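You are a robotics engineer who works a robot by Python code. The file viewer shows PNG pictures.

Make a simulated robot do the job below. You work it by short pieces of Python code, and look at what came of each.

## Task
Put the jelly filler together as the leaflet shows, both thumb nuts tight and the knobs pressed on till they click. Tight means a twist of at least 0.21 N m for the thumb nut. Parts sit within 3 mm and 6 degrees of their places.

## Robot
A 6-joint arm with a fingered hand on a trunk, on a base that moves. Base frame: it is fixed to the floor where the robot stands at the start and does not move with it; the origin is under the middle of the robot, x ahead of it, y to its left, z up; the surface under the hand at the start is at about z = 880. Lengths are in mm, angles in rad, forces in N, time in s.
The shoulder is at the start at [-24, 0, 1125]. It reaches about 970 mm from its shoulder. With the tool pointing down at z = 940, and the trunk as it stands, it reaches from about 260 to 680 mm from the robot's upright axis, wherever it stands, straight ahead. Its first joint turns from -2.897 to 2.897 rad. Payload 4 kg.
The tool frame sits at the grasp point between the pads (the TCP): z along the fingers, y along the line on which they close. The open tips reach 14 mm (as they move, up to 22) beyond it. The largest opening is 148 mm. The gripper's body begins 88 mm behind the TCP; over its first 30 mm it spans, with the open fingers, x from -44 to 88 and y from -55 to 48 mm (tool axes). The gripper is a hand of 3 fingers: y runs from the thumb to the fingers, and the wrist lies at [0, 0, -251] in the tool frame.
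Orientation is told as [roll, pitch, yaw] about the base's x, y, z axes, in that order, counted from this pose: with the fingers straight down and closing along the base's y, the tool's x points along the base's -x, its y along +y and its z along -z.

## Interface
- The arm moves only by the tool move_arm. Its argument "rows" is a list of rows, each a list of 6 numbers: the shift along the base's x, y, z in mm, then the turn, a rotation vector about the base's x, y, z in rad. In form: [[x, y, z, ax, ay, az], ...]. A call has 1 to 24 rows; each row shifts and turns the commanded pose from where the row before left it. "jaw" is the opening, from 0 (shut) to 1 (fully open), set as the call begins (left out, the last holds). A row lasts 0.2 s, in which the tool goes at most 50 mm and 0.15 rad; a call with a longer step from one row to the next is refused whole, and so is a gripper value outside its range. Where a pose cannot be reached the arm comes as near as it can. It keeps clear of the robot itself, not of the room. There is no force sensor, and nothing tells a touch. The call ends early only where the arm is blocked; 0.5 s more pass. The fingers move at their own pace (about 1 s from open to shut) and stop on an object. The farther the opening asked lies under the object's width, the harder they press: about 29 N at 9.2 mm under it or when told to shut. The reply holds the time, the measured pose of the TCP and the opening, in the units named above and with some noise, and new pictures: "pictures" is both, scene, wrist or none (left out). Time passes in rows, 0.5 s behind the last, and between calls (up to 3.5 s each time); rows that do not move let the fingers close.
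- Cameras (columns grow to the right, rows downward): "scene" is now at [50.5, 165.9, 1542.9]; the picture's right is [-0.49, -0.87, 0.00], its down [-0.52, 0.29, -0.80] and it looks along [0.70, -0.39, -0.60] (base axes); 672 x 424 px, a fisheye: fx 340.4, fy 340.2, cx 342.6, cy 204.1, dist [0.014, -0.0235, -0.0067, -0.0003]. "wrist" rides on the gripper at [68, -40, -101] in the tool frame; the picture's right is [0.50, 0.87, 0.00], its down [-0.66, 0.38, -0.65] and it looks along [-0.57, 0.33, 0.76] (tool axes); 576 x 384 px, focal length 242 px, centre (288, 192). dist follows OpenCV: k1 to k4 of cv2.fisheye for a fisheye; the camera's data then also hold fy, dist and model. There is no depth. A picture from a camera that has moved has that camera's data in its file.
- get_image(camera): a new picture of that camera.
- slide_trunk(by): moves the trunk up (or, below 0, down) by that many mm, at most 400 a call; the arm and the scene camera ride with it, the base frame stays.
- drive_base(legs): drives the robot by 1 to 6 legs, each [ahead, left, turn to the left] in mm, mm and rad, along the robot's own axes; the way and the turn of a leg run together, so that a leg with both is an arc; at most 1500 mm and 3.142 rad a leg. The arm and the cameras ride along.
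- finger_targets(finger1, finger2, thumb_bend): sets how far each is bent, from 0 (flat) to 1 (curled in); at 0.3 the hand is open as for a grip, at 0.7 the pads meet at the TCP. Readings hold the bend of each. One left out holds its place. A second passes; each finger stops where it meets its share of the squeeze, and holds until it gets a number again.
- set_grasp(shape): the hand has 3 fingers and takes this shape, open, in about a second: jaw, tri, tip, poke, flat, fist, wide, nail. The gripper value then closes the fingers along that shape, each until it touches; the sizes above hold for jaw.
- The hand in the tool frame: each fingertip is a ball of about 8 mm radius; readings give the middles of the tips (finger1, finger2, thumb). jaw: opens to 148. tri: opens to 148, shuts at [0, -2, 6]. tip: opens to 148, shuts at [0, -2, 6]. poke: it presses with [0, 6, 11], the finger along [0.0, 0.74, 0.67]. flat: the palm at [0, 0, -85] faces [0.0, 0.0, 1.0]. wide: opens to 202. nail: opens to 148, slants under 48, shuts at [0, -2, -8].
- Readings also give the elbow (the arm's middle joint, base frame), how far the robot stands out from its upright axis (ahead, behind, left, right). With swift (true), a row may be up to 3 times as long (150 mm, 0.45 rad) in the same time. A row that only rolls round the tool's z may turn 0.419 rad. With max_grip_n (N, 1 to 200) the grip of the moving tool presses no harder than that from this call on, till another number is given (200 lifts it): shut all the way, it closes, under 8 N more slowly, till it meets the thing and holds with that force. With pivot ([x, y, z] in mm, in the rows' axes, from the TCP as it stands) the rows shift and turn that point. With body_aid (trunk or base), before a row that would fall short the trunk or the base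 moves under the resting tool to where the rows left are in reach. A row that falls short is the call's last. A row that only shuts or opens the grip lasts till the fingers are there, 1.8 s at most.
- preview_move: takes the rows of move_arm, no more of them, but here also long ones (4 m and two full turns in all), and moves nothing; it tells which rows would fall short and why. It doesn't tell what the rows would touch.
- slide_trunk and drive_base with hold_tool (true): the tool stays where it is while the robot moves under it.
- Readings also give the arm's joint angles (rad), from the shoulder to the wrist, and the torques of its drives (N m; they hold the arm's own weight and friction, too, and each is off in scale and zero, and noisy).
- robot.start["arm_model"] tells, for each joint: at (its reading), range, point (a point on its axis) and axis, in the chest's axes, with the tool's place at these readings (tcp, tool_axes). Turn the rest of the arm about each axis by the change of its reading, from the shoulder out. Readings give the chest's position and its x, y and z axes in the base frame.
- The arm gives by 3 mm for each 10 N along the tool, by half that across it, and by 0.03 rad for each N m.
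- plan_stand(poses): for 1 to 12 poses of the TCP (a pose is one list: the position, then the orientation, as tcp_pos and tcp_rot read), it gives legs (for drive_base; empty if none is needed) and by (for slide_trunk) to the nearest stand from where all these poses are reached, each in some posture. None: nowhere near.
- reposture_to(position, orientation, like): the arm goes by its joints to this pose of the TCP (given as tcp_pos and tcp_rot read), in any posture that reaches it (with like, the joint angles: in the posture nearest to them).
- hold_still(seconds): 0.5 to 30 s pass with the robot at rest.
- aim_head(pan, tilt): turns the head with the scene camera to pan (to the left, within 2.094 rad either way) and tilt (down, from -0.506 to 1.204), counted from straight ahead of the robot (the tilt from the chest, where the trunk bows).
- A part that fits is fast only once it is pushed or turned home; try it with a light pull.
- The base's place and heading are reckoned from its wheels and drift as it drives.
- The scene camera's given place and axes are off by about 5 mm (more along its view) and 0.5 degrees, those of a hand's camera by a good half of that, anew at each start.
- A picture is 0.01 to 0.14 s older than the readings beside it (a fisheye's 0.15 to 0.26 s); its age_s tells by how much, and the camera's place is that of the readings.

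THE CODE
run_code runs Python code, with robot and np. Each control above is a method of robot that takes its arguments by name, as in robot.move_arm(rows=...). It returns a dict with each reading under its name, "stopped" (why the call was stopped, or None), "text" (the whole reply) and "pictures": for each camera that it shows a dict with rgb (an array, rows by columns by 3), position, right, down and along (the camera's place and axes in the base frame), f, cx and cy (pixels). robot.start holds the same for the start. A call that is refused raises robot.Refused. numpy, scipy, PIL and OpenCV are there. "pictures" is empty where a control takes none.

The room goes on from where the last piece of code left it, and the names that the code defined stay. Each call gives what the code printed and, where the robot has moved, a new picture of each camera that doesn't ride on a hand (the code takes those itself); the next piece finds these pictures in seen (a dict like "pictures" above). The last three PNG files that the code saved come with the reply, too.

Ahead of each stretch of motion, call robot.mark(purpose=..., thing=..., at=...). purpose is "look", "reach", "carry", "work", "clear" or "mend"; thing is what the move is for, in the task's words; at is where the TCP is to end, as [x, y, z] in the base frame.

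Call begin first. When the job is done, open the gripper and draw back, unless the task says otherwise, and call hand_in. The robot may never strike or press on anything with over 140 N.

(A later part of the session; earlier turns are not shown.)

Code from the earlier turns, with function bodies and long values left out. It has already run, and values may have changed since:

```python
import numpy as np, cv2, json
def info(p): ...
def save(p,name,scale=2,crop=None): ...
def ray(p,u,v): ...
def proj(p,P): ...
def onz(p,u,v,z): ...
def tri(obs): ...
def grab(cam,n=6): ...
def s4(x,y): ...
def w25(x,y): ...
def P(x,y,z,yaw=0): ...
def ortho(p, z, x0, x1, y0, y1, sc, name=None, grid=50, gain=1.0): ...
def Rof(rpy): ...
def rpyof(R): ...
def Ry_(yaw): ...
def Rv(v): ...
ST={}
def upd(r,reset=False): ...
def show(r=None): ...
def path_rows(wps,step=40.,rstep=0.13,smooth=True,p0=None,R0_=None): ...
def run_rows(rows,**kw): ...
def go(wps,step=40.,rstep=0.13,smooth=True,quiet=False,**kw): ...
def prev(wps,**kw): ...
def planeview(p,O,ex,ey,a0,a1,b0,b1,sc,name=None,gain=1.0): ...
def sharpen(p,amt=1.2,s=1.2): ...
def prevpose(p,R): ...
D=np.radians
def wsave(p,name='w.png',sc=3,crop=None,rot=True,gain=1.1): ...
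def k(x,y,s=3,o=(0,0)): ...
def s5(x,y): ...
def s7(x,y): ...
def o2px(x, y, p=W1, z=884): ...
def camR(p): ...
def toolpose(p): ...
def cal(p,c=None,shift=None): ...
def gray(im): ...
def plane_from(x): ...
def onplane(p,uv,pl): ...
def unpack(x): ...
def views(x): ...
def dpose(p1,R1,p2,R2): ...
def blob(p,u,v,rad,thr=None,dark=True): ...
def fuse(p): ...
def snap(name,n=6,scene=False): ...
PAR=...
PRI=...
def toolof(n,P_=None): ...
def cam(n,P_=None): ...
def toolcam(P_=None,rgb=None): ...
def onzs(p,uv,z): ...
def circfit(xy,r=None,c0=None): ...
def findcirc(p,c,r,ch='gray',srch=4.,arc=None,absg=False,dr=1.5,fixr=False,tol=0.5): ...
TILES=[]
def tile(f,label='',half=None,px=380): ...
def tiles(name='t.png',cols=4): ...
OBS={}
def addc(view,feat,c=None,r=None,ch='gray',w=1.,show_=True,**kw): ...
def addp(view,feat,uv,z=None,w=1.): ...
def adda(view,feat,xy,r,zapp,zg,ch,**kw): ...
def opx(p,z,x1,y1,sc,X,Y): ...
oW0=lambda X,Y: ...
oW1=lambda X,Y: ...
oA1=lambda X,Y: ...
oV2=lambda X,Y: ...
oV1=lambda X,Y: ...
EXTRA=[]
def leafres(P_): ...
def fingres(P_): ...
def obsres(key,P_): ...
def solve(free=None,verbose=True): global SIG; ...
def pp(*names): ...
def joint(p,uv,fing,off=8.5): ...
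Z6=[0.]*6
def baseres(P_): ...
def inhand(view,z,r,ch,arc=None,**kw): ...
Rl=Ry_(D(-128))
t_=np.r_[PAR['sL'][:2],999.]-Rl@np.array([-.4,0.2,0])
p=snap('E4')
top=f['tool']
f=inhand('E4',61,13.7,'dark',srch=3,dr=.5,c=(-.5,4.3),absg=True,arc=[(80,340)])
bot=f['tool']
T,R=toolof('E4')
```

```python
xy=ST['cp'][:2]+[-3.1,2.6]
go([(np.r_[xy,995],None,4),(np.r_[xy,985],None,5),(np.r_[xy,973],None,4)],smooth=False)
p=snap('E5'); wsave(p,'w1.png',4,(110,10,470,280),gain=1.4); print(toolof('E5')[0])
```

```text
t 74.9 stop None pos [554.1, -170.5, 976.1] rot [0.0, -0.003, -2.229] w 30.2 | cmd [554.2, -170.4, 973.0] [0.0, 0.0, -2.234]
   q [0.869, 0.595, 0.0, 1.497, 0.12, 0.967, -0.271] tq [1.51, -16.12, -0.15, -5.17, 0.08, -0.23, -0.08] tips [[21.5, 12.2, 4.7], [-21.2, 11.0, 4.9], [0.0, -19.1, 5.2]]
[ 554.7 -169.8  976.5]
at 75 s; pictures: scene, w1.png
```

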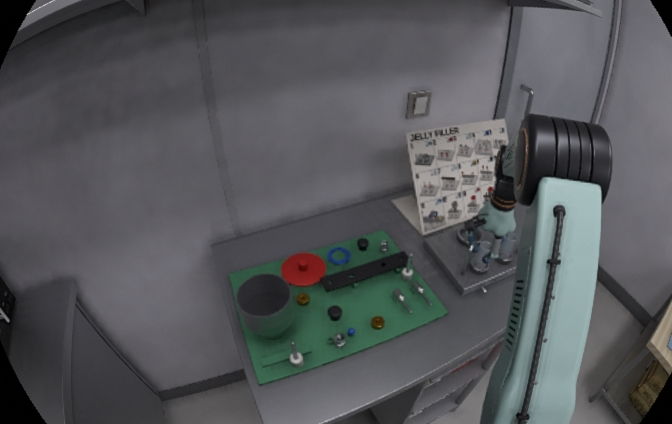

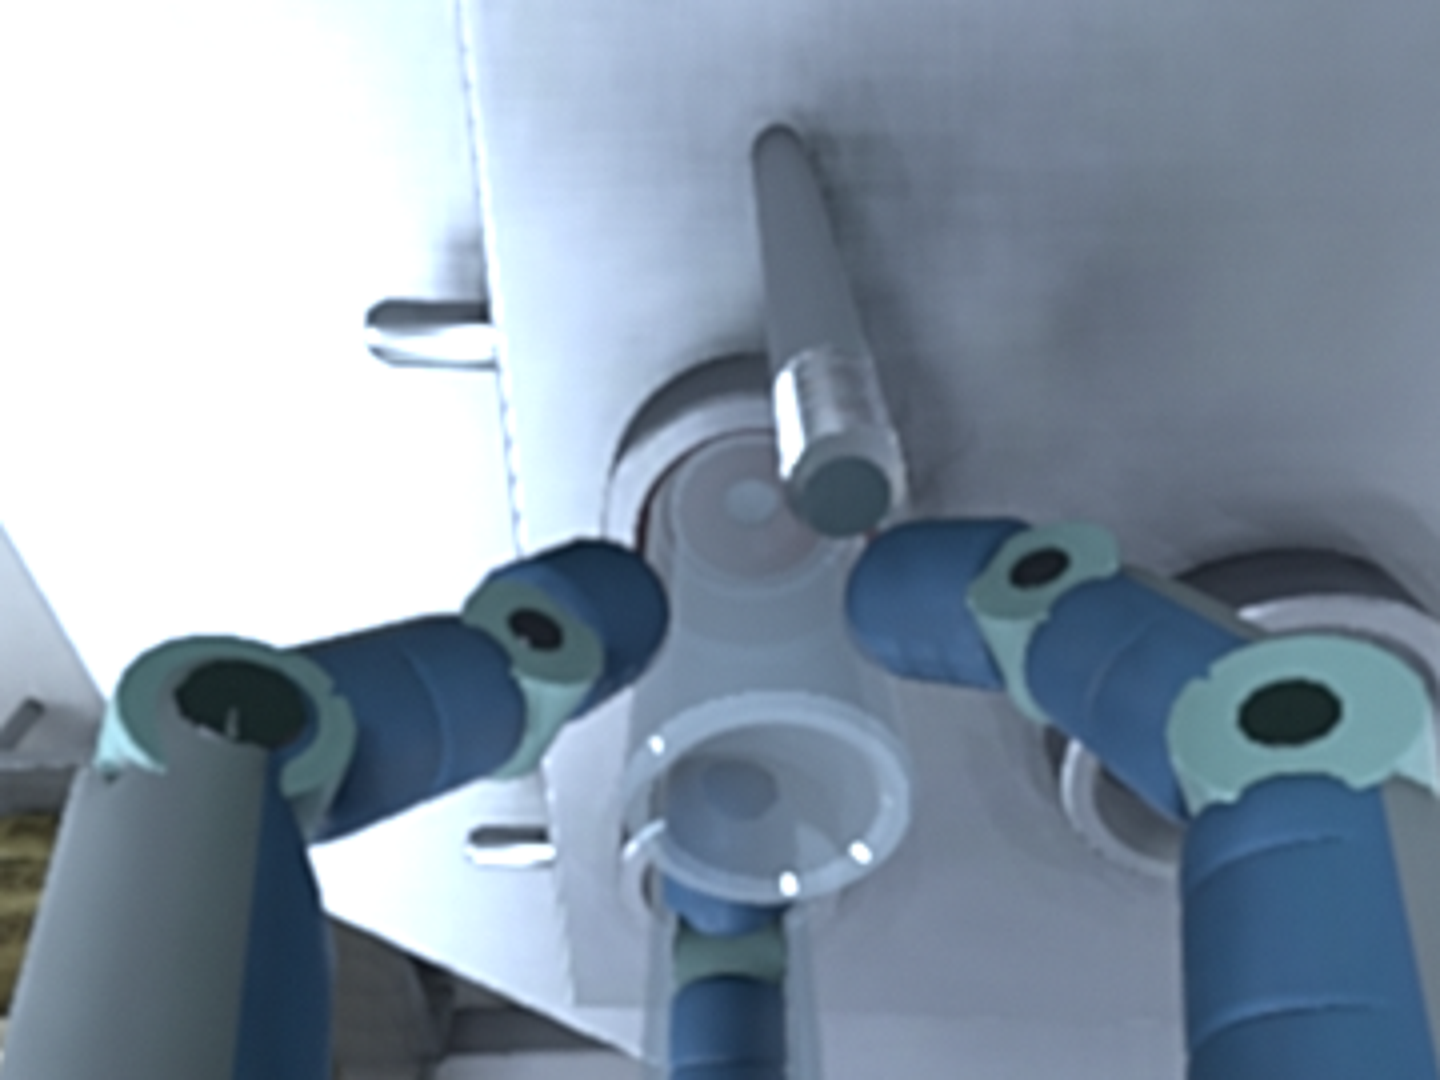

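```python
addc('E5','pLc',[566.4,-119.2,1015.5],3.2,'dark',srch=2,dr=.5,show_=False)
OBS[('E5','pLtop')]=('p',proj(cam('E5'),PAR['pLc'][:3]),1.); del OBS[('E5','pLc')],PAR['pLc'],PRI['pLc']
robot.mark(purpose='clear',thing='the second barrel',at=[556,-172,1045])
go([(np.r_[ST['cp'][:2],976],None)],jaw=56/148,max_grip_n=200,quiet=True)
go([([555.5,-171.5,990],None,7),([556.5,-172.5,1045],None,28)],smooth=False)
p=snap('E6'); wsave(p,'w1.png',4,(110,10,470,280),gain=1.3)
addc('E6','barL',[557.3,-173.4,990.5],18,'gray',srch=3,absg=True,dr=.5); PRI['barL']=(np.r_[PAR['barL'][:2],990.5,17.95],np.array([50,50,1.,.1]))
robot.mark(purpose='reach',thing='the first ball',at=[577.5,204.6,906])
go([([572,100,1035],Ry_(D(-116))),([577.5,200,975],Ry_(D(-112)),35),([577.5,204.6,945],None,17)],step=42,jaw=30/148)
p=snap('G1'); wsave(p)
```

```text
t 77.1 stop None pos [556.2, -173.3, 1045.5] rot [0.001, -0.001, -2.233] w 57.8 | cmd [556.5, -172.5, 1045.0] [0.0, 0.0, -2.234]
   q [0.883, 0.524, 0.0, 1.405, 0.11, 1.129, -0.262] tq [1.1, -18.91, 0.03, -6.89, -0.04, 0.01, -0.02] tips [[30.9, 18.0, 5.5], [-32.5, 17.5, 4.8], [-0.6, -35.7, 5.3]]
t 80.2 stop None pos [577.2, 203.3, 946.7] rot [-0.001, -0.004, -1.955] w 29.4 | cmd [577.5, 204.6, 945.0] [0.0, 0.0, -1.955]
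   q [0.136, 0.253, 0.0, 2.143, 0.03, 0.616, 0.229] tq [0.44, -12.89, -0.17, -5.01, -0.01, -0.16, -0.09] tips [[20.0, 11.0, 5.6], [-19.2, 11.0, 5.8], [0.4, -22.9, 5.8]]
at 80 s; pictures: scene, w1.png, w.png
```

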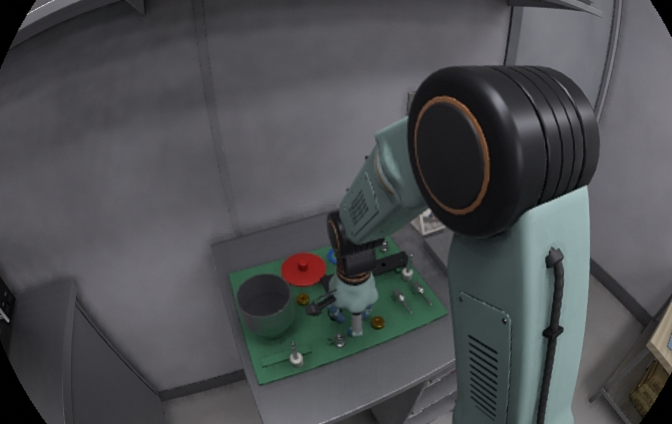

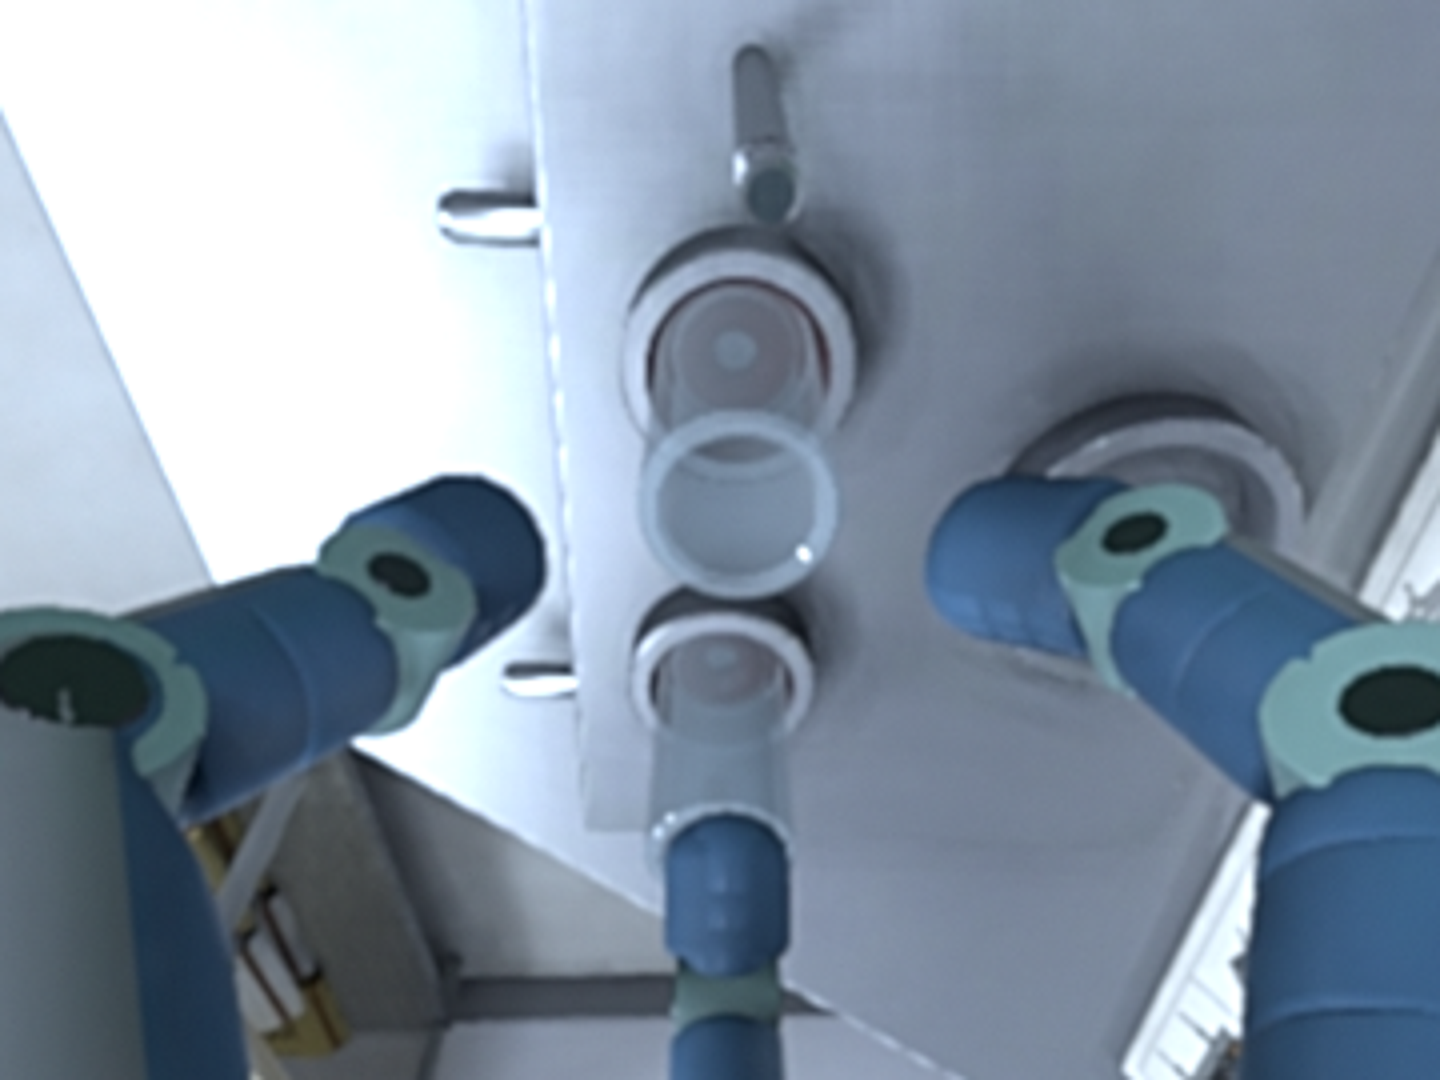

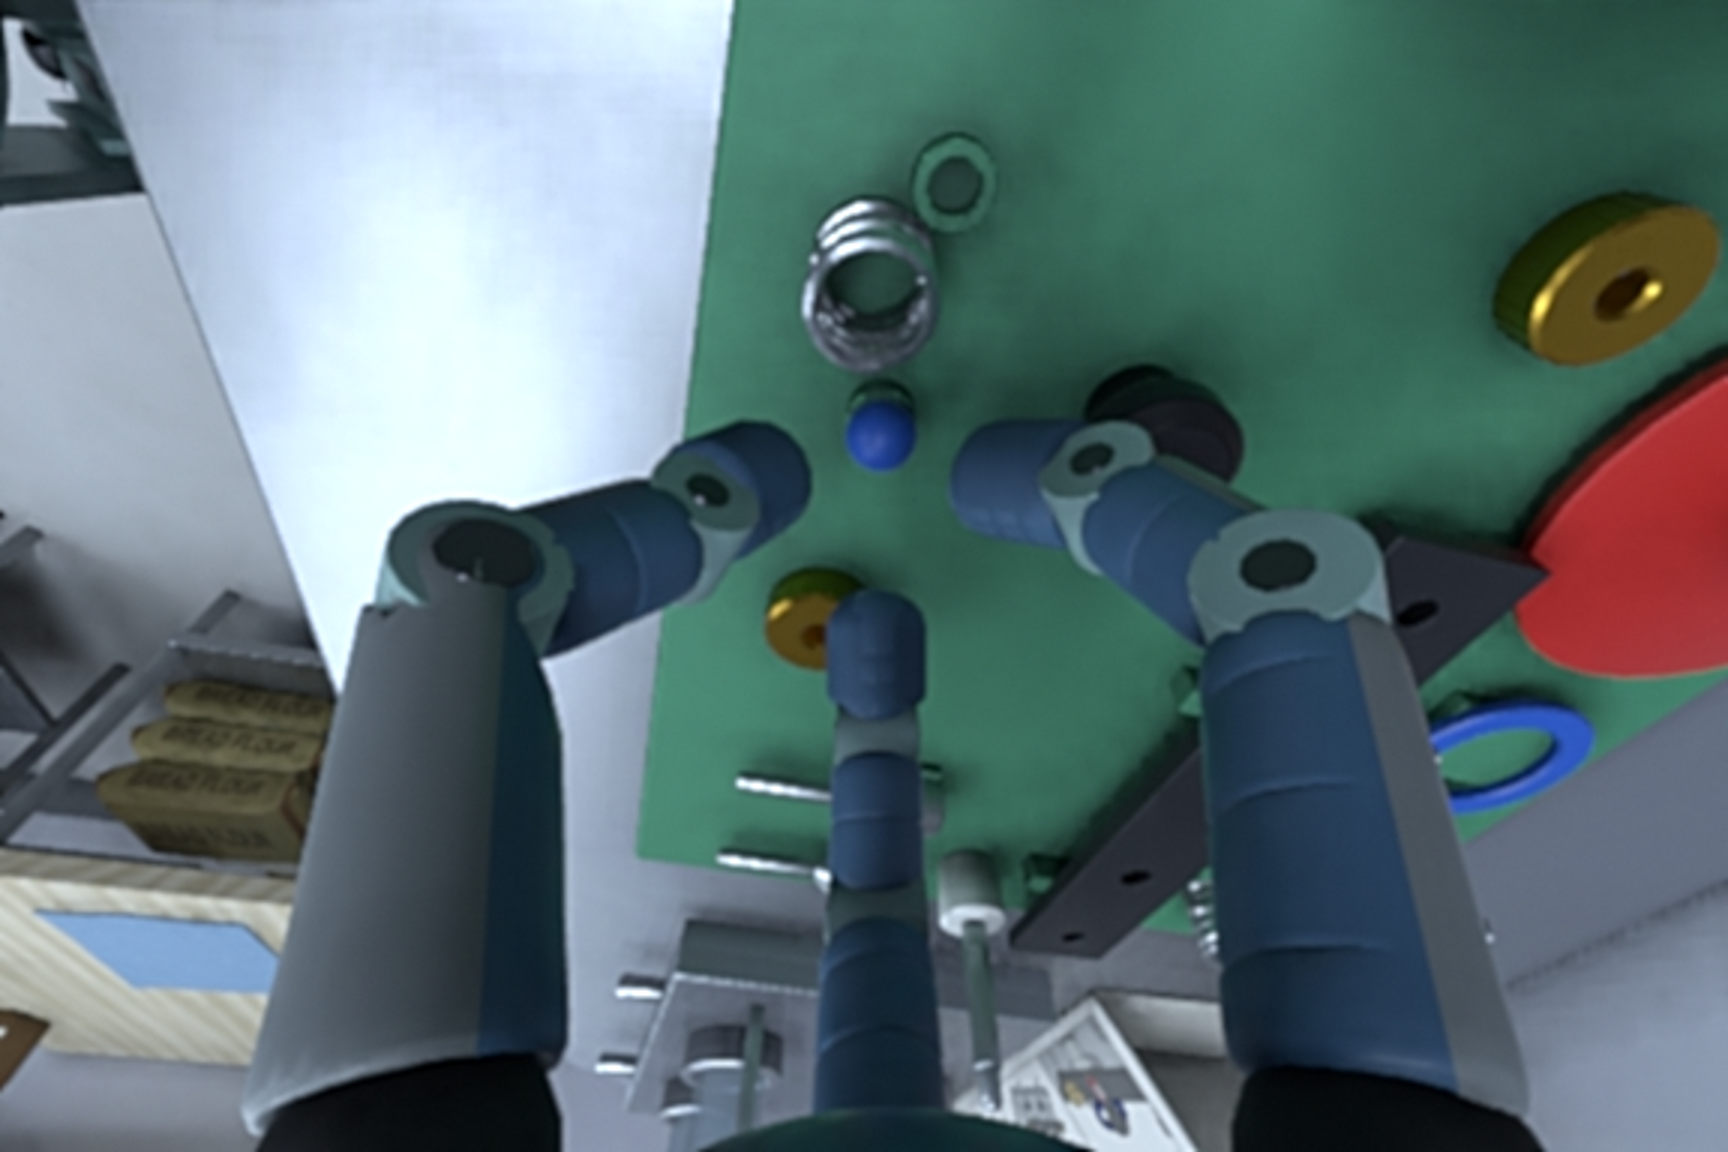

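```python
def sphere(view,feat,guess,r=7.5,w=1.,add=True):
    p=cam(view); d=np.array(guess,float)-p['position']; dist=np.linalg.norm(d); d/=dist
    a=np.cross(d,[0,0,1.]); a/=np.linalg.norm(a); b=np.cross(a,d)
    F=np.stack([a,b,np.cross(a,b)]); q=dict(p)
    for k_ in('right','down','along'): q[k_]=F@p[k_]
    q['position']=F@(p['position']-guess)
    f=findcirc(q,[0,0,0],r,'blue',srch=4,dr=1.5); tile(f,feat)
    c=F.T@f['c']+guess
    if add: OBS[(view,feat)]=('p',proj(p,c),w)
    return c,f['r'],dist
EXTRA[-1]=(['bar1','bar2'],lambda P_:np.array([(P_['bar1'][2]-P_['bar2'][2])/.2,(P_['bar1'][3]-P_['bar2'][3])/.1]))
for v in('A1','A2','D1','G1'): print(v,sphere(v,'ball1',PAR['ball1']))
for v in('C1','C2'): print(v,sphere(v,'ball2',PAR['ball2']))
addp('G1','bh3',k(1135,877),w=.5); addp('G1','bh4',k(1073,937),w=.5); addp('G1','bh1',k(1417,612),w=.6)
addc('G1','nut2',ch='red',srch=3,arc=[(-110,40)],w=.5)
solve(); pp('mount','ball1','ball2','barL','barR','pLtop','nut2','bh1','bh2','bh3','bh4'); tiles()
ortho(cam('G1'),925,545,610,180,280,12,'o1.png',grid=10,gain=1.4)
```

```text
A1 (array([577.3, 204.1, 901.2]), np.float64(7.655775927116991), np.float64(203.34113442961134))
A2 (array([577.3, 204.3, 901.2]), np.float64(7.664083307915539), np.float64(130.3479038365904))
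D1 (array([577.9, 204.9, 901.2]), np.float64(7.7500803882169516), np.float64(225.98180313786563))
G1 (array([577.8, 203. , 901.9]), np.float64(7.663838645442071), np.float64(164.4731666866779))
C1 (array([819.4, 308.9, 901.2]), np.float64(7.3972595979257605), np.float64(230.84095125496404))
C2 (array([819.8, 307.7, 900.9]), np.float64(7.528009889361334), np.float64(107.14149882753138))
cost 135.0 worst [(0.8, ('W1', 'pist2top')), (0.8, ('V2', 'pist2top')), (0.8, ('A1', 'pist2top')), (0.7, ('V2', 'plFR'))]
mount     [-2.23, -4.52, 0.85, -2.43, -1.81, -8.93, -0.29] +- [0.2, 0.4, 0.5, 1.0, 1.1, 1.0, 1.5]
ball1     [577.6, 204.32, 902.69] +- [0.3, 0.3, 0.8]
ball2     [819.15, 309.73, 895.76] +- [0.5, 0.8, 2.1]
barL      [557.31, -172.79, 990.55, 17.95] +- [0.5, 0.7, 0.9, 0.1]
barR      [541.93, -262.83, 990.15, 17.92] +- [0.7, 0.6, 0.9, 0.1]
pLtop     [566.69, -119.18, 1015.49] +- [0.3, 0.4, 0.8]
nut2      [712.71, 255.77, 902.2, 14.99] +- [0.9, 0.4, 1.1, 0.3]
bh1       [720.59, 177.45, 908.53] +- [0.9, 0.7, 1.1]
bh2       [714.31, 122.87, 908.1] +- [0.6, 0.7, 0.8]
bh3       [703.03, 33.34, 908.66] +- [1.1, 0.9, 1.3]
bh4       [697.03, -21.36, 908.93] +- [0.8, 0.7, 1.2]
at 80 s; pictures: t.png, o1.png
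```

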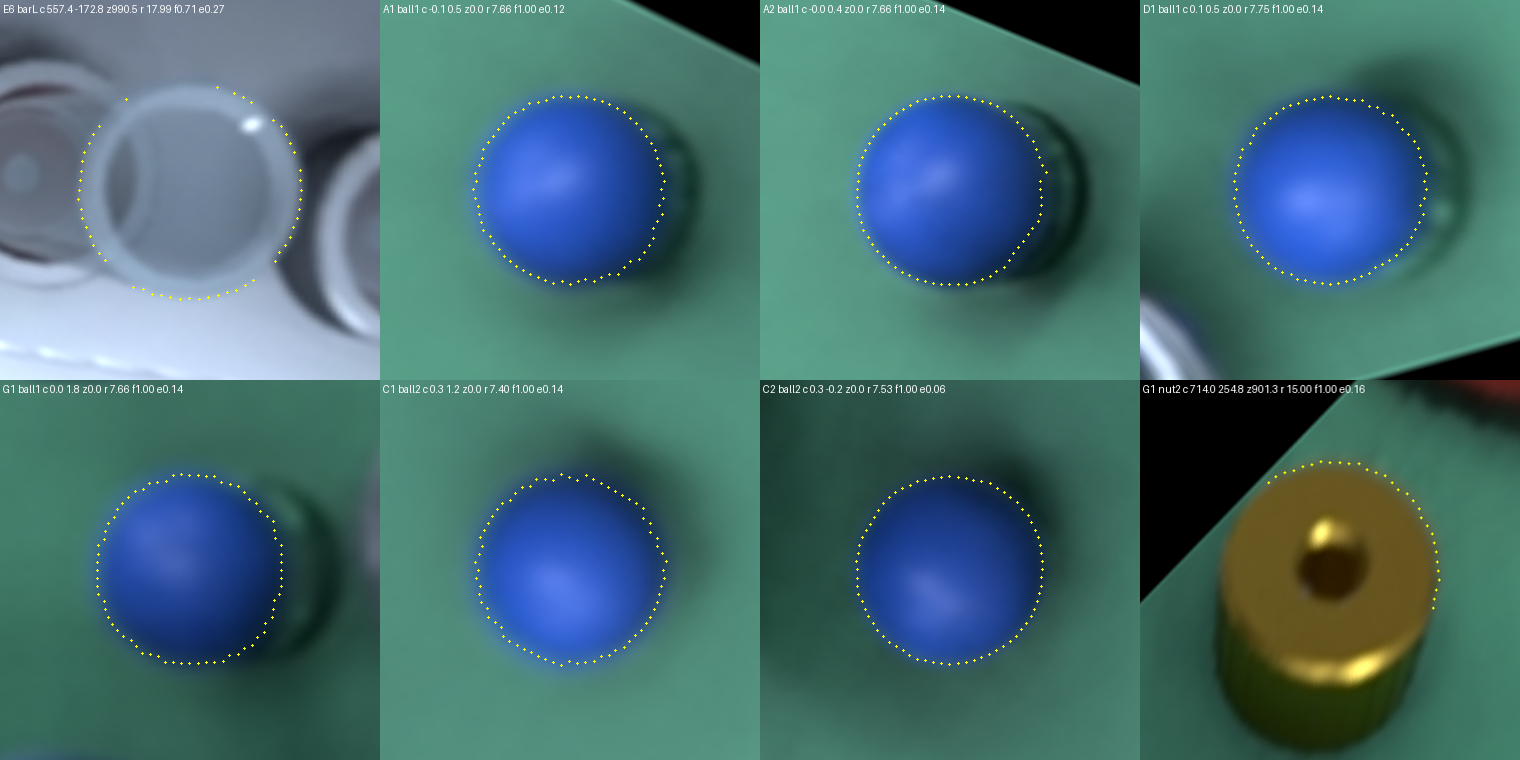

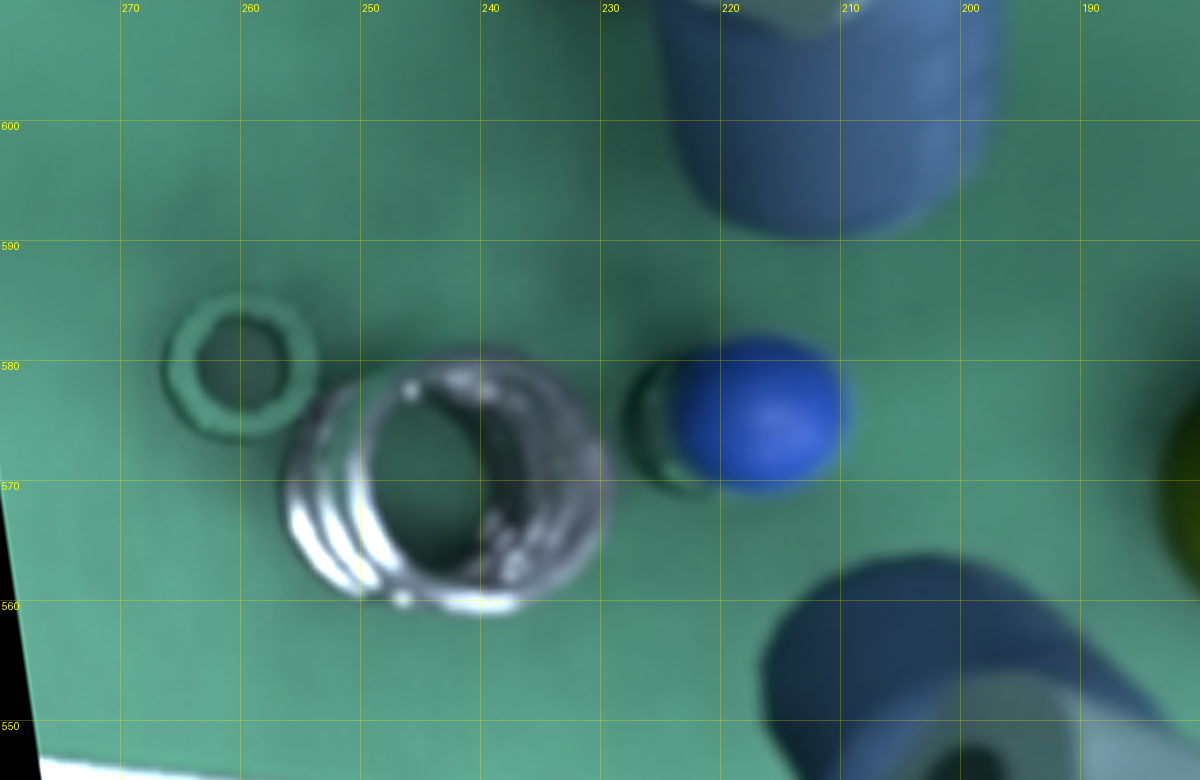

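```python
go([([577.7,204.8,920],None,13),([577.7,204.8,907],None,6.5)],smooth=False)
p=snap('G2'); print(toolof('G2')[0], sphere('G2','ball1',PAR['ball1']))
run_rows([Z6],jaw=9/148); show()
robot.mark(purpose='carry',thing='the first ball',at=[542,-262.5,1005])
go([([577.7,204.8,915],None,8),([577.7,204.8,950],None,18)],smooth=False)
p=snap('G3'); wsave(p,'w1.png',5,(130,90,450,300),gain=1.4); TILES.clear()
```

```text
t 81.5 stop None pos [576.9, 204.5, 908.2] rot [-0.001, -0.002, -1.956] w 29.4 | cmd [577.7, 204.8, 907.0] [0.0, 0.0, -1.955]
   q [0.134, 0.339, 0.0, 2.161, 0.035, 0.513, 0.222] tq [-0.09, -13.49, -0.17, -4.25, -0.07, -0.12, -0.07] tips [[20.0, 11.0, 5.6], [-19.2, 11.0, 5.8], [0.4, -22.9, 5.8]]
[576.9 204.4 908.7] (array([577.7, 204.3, 902.8]), np.float64(7.637741676613094), np.float64(132.1735881406033))
t 82.7 stop None pos [577.0, 204.5, 908.2] rot [-0.001, -0.002, -1.956] w 14.0 | cmd [577.7, 204.8, 907.0] [0.0, 0.0, -1.955]
   q [0.134, 0.339, 0.0, 2.161, 0.035, 0.513, 0.223] tq [0.0, -13.43, -0.15, -4.57, -0.09, -0.08, -0.07] tips [[10.6, 7.1, 5.4], [-11.8, 6.8, 4.9], [0.1, -12.8, 4.4]]
t 83.7 stop None pos [576.9, 205.5, 950.9] rot [0.001, -0.002, -1.955] w 14.1 | cmd [577.7, 204.8, 950.0] [0.0, 0.0, -1.955]
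   q [0.136, 0.241, 0.0, 2.145, 0.03, 0.625, 0.229] tq [0.29, -12.01, -0.09, -5.81, -0.14, 0.03, -0.01] tips [[10.6, 7.1, 5.4], [-11.8, 6.8, 4.9], [0.1, -12.8, 4.4]]
at 84 s; pictures: scene, w1.png
```

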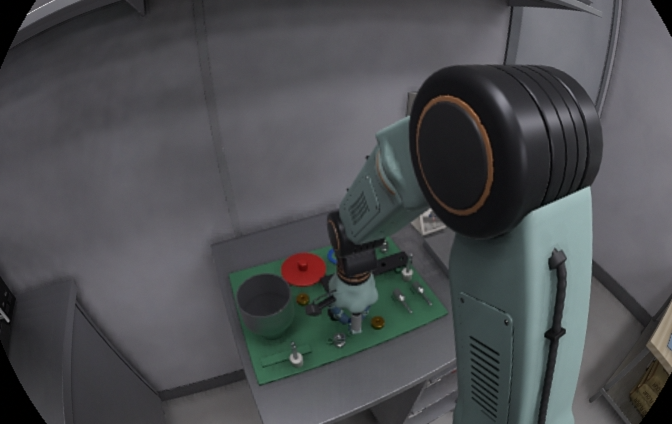

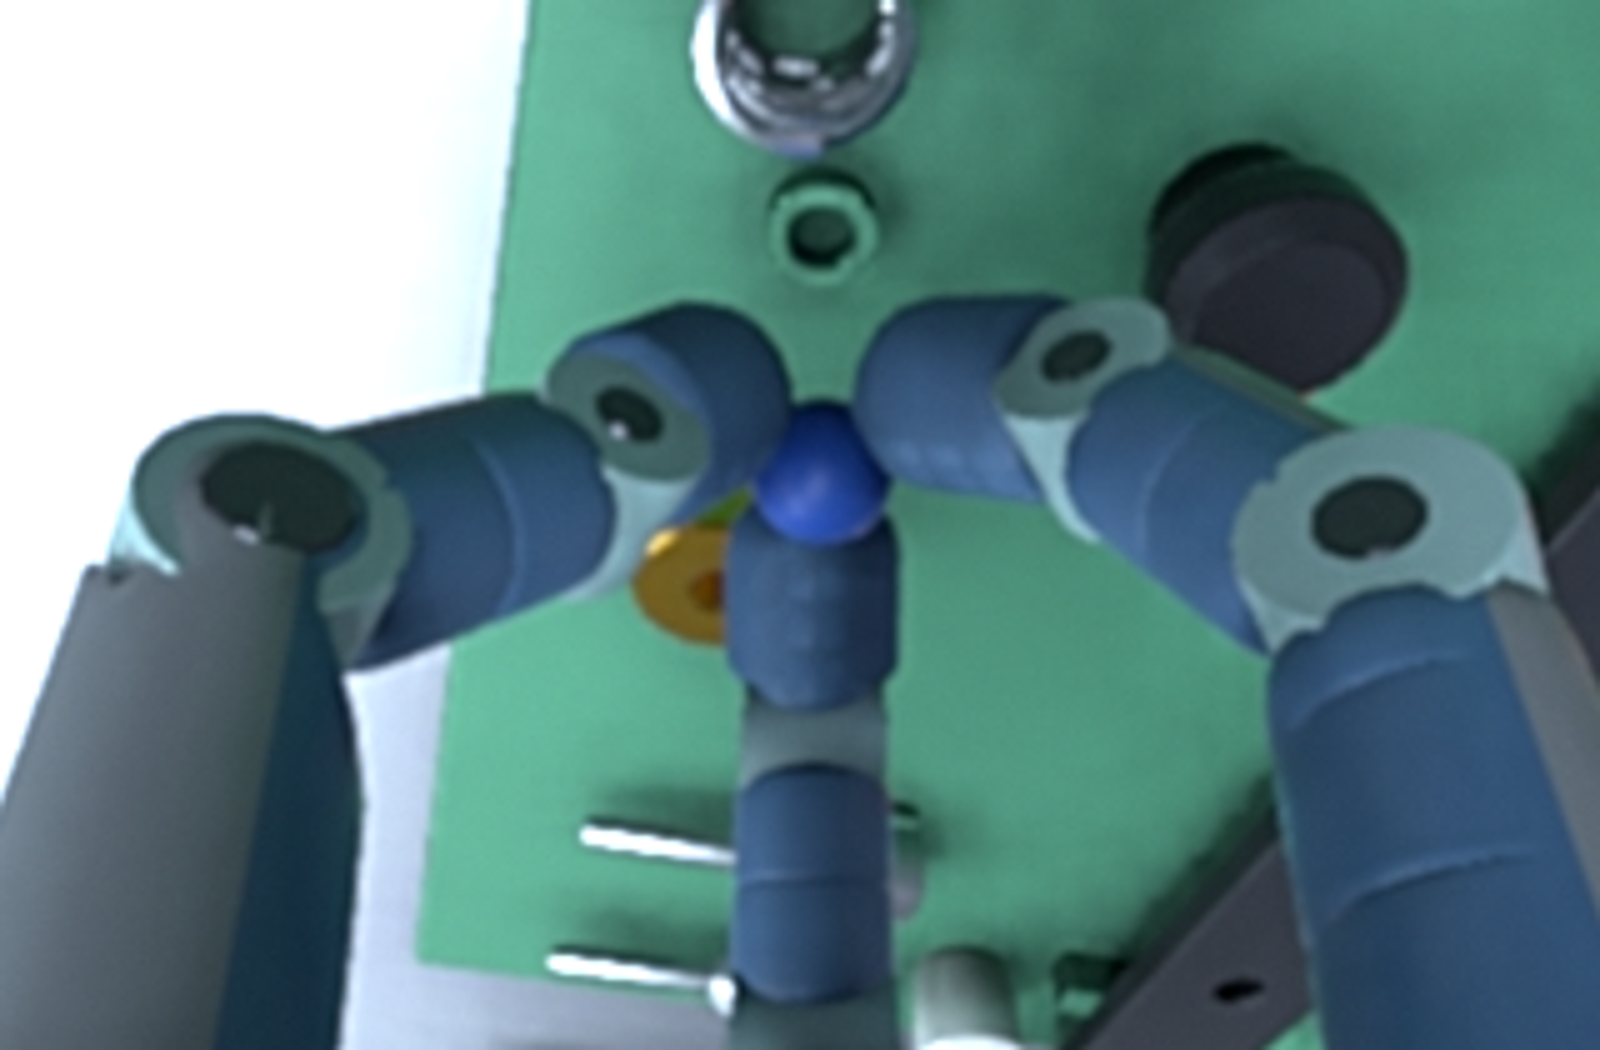

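```python
t_=np.r_[542.1,-262.5,1006.]
go([([575,170,1010],Ry_(D(-108))),([565,-60,1045],Ry_(D(-88))),([544,-250,1045],Ry_(D(-71))),(t_+[0,0,20],Ry_(D(-70)),25),(t_,None,10)],step=45)
p=snap('H1'); wsave(p,'w1.png',5,(130,60,450,270),gain=1.3); print(toolof('H1')[0])
```

```text
t 87.3 stop None pos [541.5, -263.0, 1006.2] rot [-0.004, -0.003, -1.225] w 14.2 | cmd [542.1, -262.5, 1006.0] [0.0, 0.0, -1.222]
   q [0.986, 0.749, 0.0, 1.131, 0.113, 1.189, -1.367] tq [1.68, -21.29, 0.01, -7.12, -0.12, -0.11, -0.03] tips [[10.6, 7.1, 5.4], [-11.8, 6.8, 4.9], [0.1, -12.8, 4.4]]
[ 541.4 -263.3 1007. ]
at 87 s; pictures: scene, w1.png
```

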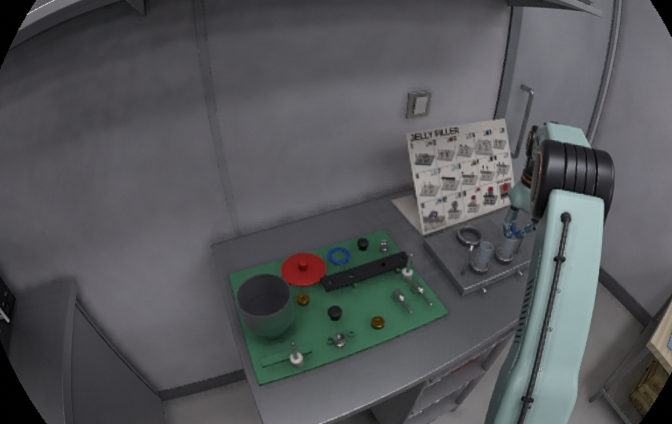

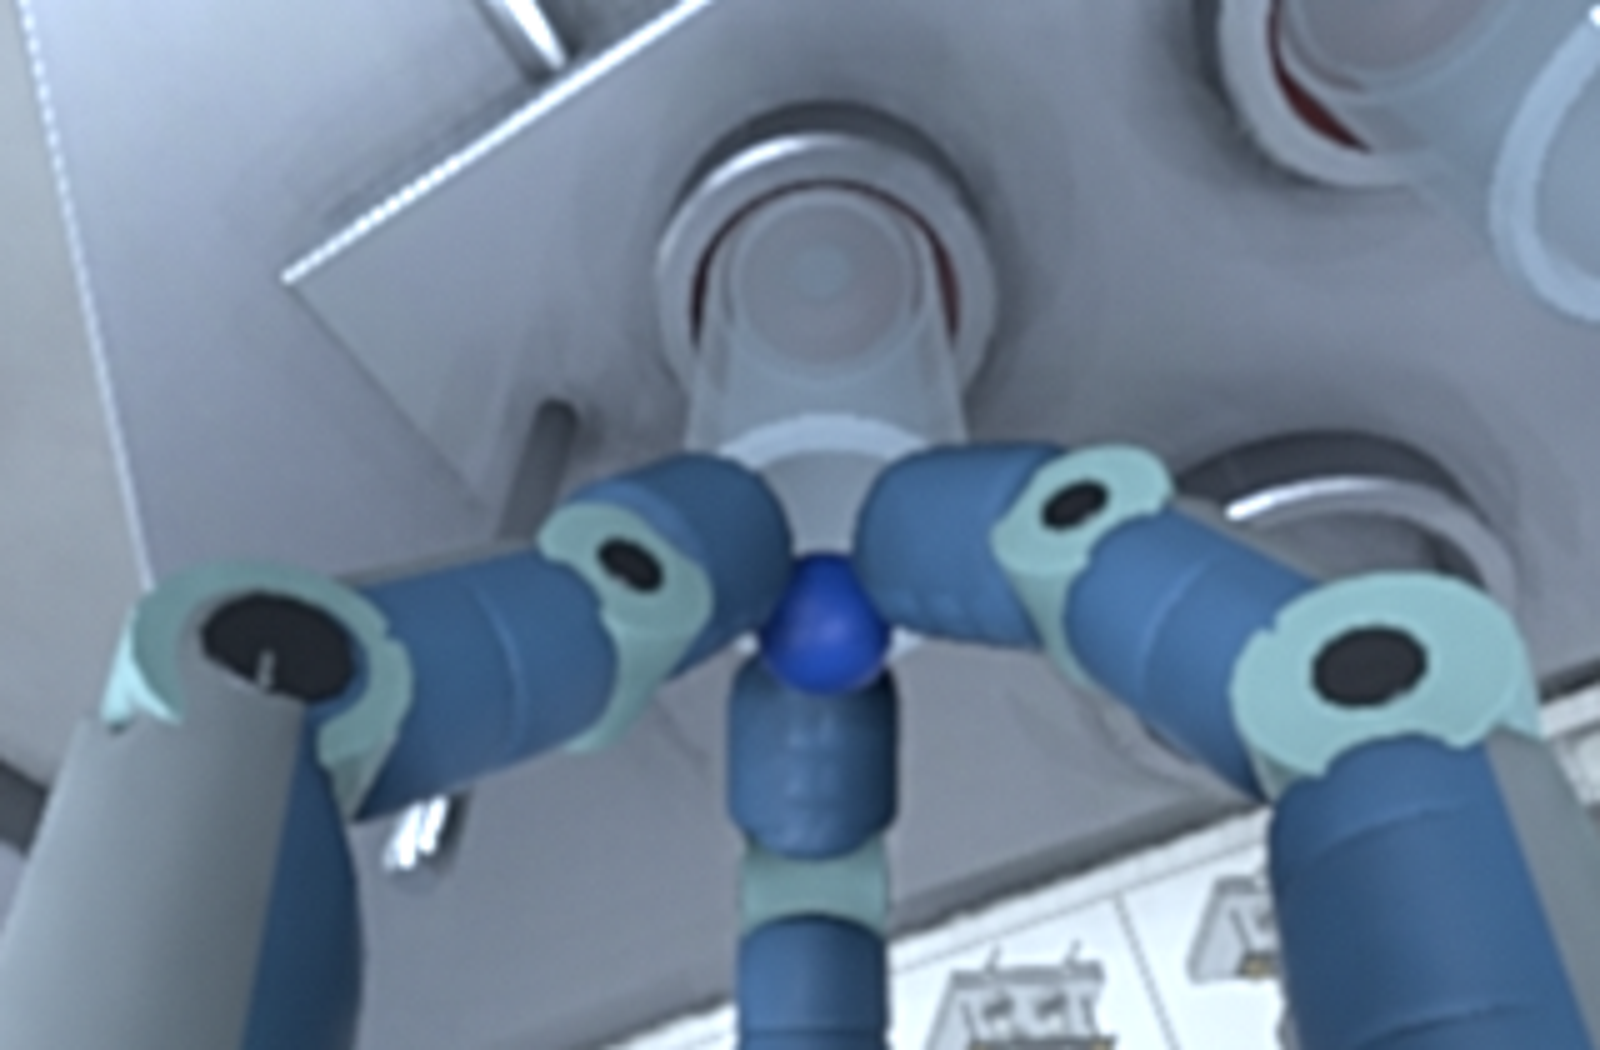

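```python
robot.mark(purpose='clear',thing='the first ball',at=[542,-262.5,1045])
run_rows([Z6],jaw=30/148); show()
go([([542.1,-262.5,1045],None)],step=20)
p=snap('H2'); wsave(p,'w1.png',5,(130,30,450,240),gain=1.3)
addc('H2','barR',ch='gray',srch=2,absg=True,dr=.5); solve(); pp('barR'); tiles()
```

```text
t 88.6 stop None pos [541.4, -262.6, 1006.5] rot [-0.004, -0.005, -1.225] w 29.9 | cmd [542.1, -262.5, 1006.0] [0.0, 0.0, -1.222]
   q [0.984, 0.749, 0.0, 1.133, 0.113, 1.189, -1.367] tq [2.2, -20.87, -0.12, -7.11, -0.09, -0.05, -0.04] tips [[20.8, 11.5, 6.1], [-20.1, 10.5, 5.7], [-0.3, -22.4, 6.2]]
t 89.4 stop None pos [540.8, -262.4, 1047.2] rot [-0.004, -0.005, -1.225] w 29.6 | cmd [542.1, -262.5, 1045.0] [0.0, 0.0, -1.222]
   q [0.993, 0.717, 0.0, 1.073, 0.112, 1.276, -1.363] tq [2.54, -20.03, -0.26, -7.86, -0.12, 0.05, -0.08] tips [[19.2, 11.8, 6.5], [-20.1, 10.5, 5.7], [-0.3, -22.4, 6.2]]
cost 137.1 worst [(0.8, ('W1', 'pist2top')), (0.8, ('V2', 'pist2top')), (0.8, ('A1', 'pist2top')), (0.7, ('V2', 'plFR'))]
barR      [541.99, -262.44, 990.13, 17.92] +- [0.5, 0.5, 0.8, 0.1]
at 89 s; pictures: scene, w1.png, t.png
```

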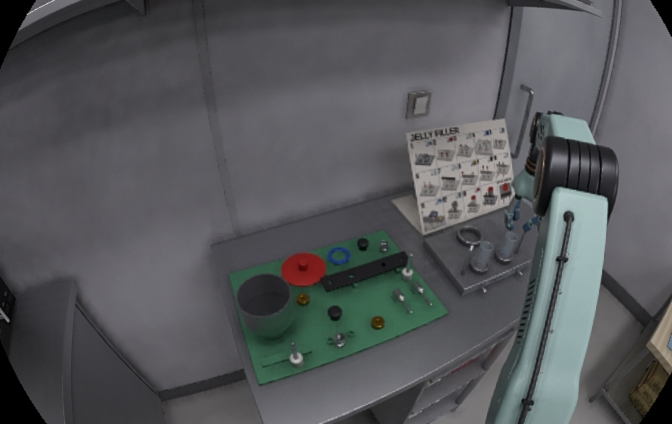

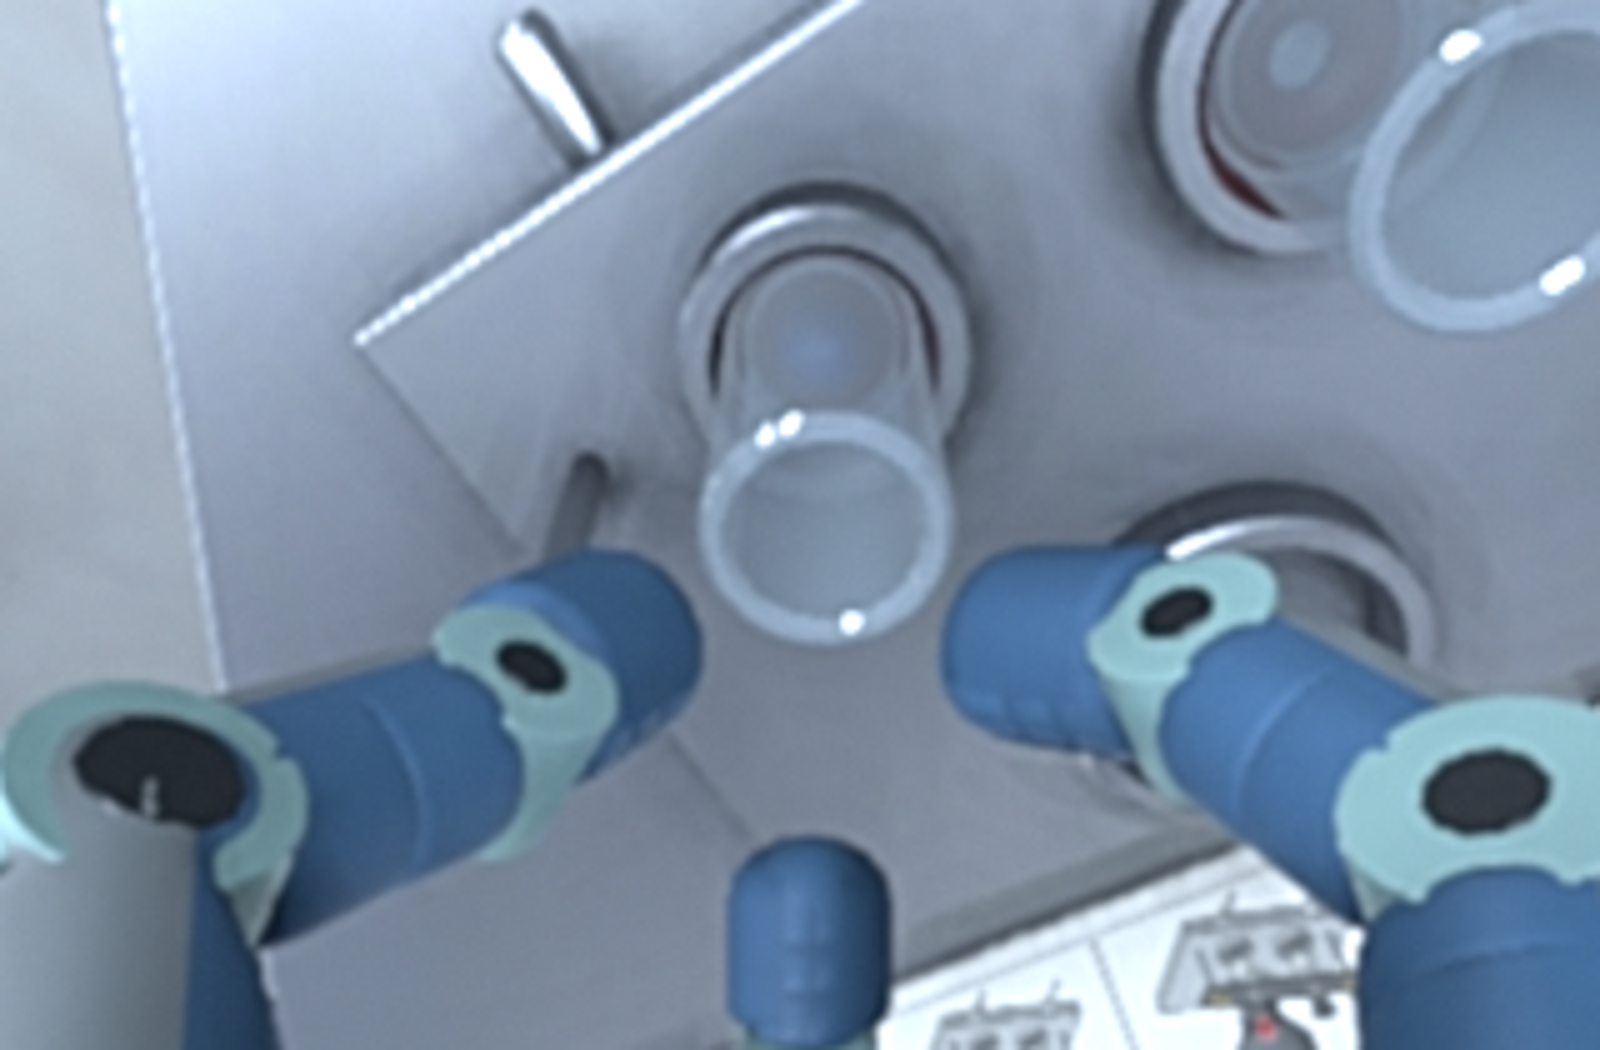

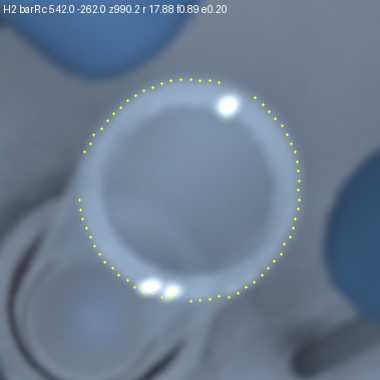

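```python
robot.mark(purpose='reach',thing='the second ball',at=[819.2,309.7,903])
go([([600,-110,1045],Ry_(D(-45))),([805,280,1000],Ry_(D(16))),([819.2,309.5,960],Ry_(D(20)),30),([819.2,309.5,932],None,14)],step=46)
p=snap('I1'); wsave(p,'w1.png',4,(110,10,470,280),gain=1.3)
print(sphere('I1','ball2',PAR['ball2'])); solve(); pp('ball2'); TILES.clear(); print(toolof('I1')[0]-ST['cp'])
```

```text
t 93.4 stop None pos [819.2, 309.3, 934.2] rot [0.002, -0.001, 0.349] w 29.6 | cmd [819.2, 309.5, 932.0] [0.0, 0.0, 0.349]
   q [-0.08, 0.805, 0.0, 1.134, -0.01, 1.072, -1.836] tq [-0.02, -22.52, -0.01, -6.86, -0.04, -0.08, -0.08] tips [[19.2, 11.8, 6.5], [-20.1, 10.5, 5.7], [-0.3, -22.4, 6.2]]
(array([820.2, 310.6, 896.5]), np.float64(7.7409253603272195), np.float64(158.46911540873273))
cost 138.4 worst [(0.8, ('W1', 'pist2top')), (0.8, ('V2', 'pist2top')), (0.8, ('A1', 'pist2top')), (0.7, ('V2', 'plFR'))]
ball2     [819.43, 309.33, 897.63] +- [0.3, 0.5, 1.3]
[-0.2  0.1  1.8]
at 93 s; pictures: scene, w1.png
```

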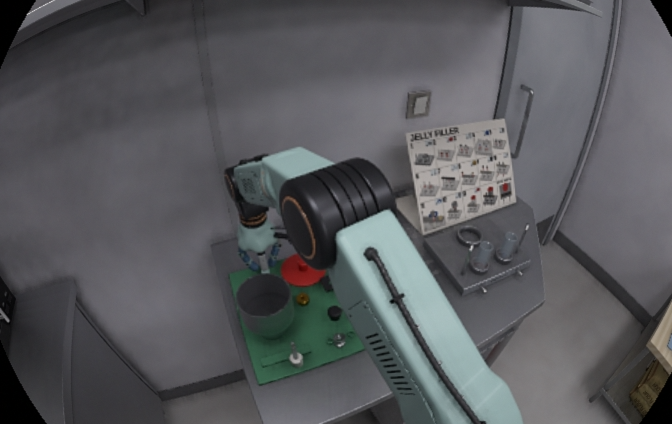

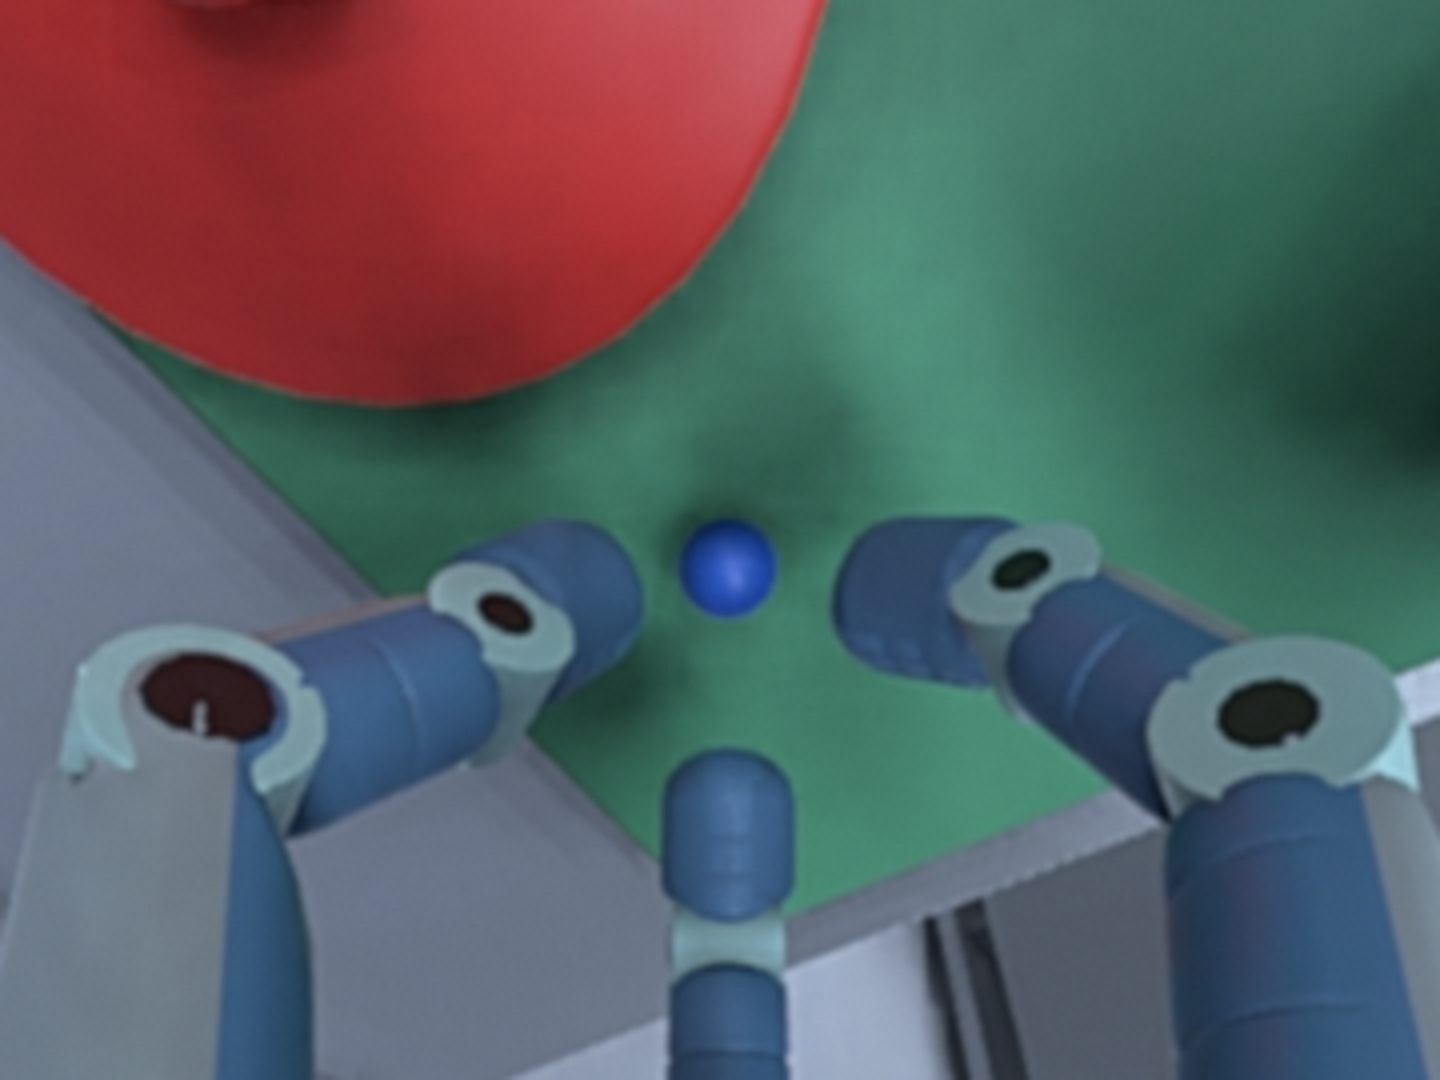

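```python
ST['cp']=ST['cp']+[0,0,1.6]
go([([819.7,309.5,912],None,11),([819.7,309.5,903.0],None,4.5)],smooth=False)
p=snap('I2'); print(toolof('I2')[0], sphere('I2','ball2',PAR['ball2'],add=False))
run_rows([Z6],jaw=9/148); show()
robot.mark(purpose='carry',thing='the second ball',at=[557.3,-173,1006])
go([([819.7,309.5,911],None,8),([819.7,309.5,945],None,17)],smooth=False)
p=snap('I3'); wsave(p,'w1.png',5,(130,90,450,300),gain=1.4); TILES.clear()
```

```text
t 94.3 stop None pos [818.7, 309.0, 905.2] rot [0.002, -0.003, 0.349] w 29.7 | cmd [819.7, 309.5, 903.0] [0.0, 0.0, 0.349]
   q [-0.08, 0.843, 0.0, 1.147, -0.01, 1.019, -1.834] tq [-0.71, -17.51, -0.18, -4.69, -0.15, -0.25, -0.02] tips [[19.2, 11.8, 6.5], [-20.1, 10.5, 5.7], [-0.3, -22.4, 6.2]]
[818.7 309.  905.5] (array([819.3, 309.1, 897.4]), np.float64(7.713514823844776), np.float64(133.88244385959715))
t 95.2 stop None pos [819.2, 308.6, 902.9] rot [0.002, -0.001, 0.349] w 19.8 | cmd [819.7, 309.5, 903.0] [0.0, 0.0, 0.349]
   q [-0.08, 0.846, 0.0, 1.148, -0.01, 1.016, -1.834] tq [-0.64, -21.75, -0.2, -6.62, -0.03, -0.01, 0.01] tips [[10.8, 7.2, 3.5], [-11.3, 5.8, 3.7], [0.1, -11.6, 3.1]]
t 96.3 stop None pos [818.3, 308.7, 944.3] rot [0.002, -0.001, 0.349] w 18.6 | cmd [819.7, 309.5, 945.0] [0.0, 0.0, 0.349]
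   q [-0.08, 0.791, 0.0, 1.129, -0.01, 1.089, -1.834] tq [-0.34, -22.69, 0.0, -7.04, -0.07, 0.01, -0.02] tips [[10.8, 6.5, 3.8], [-11.3, 5.8, 3.7], [-0.2, -13.2, 4.2]]
at 96 s; pictures: scene, w1.png
```

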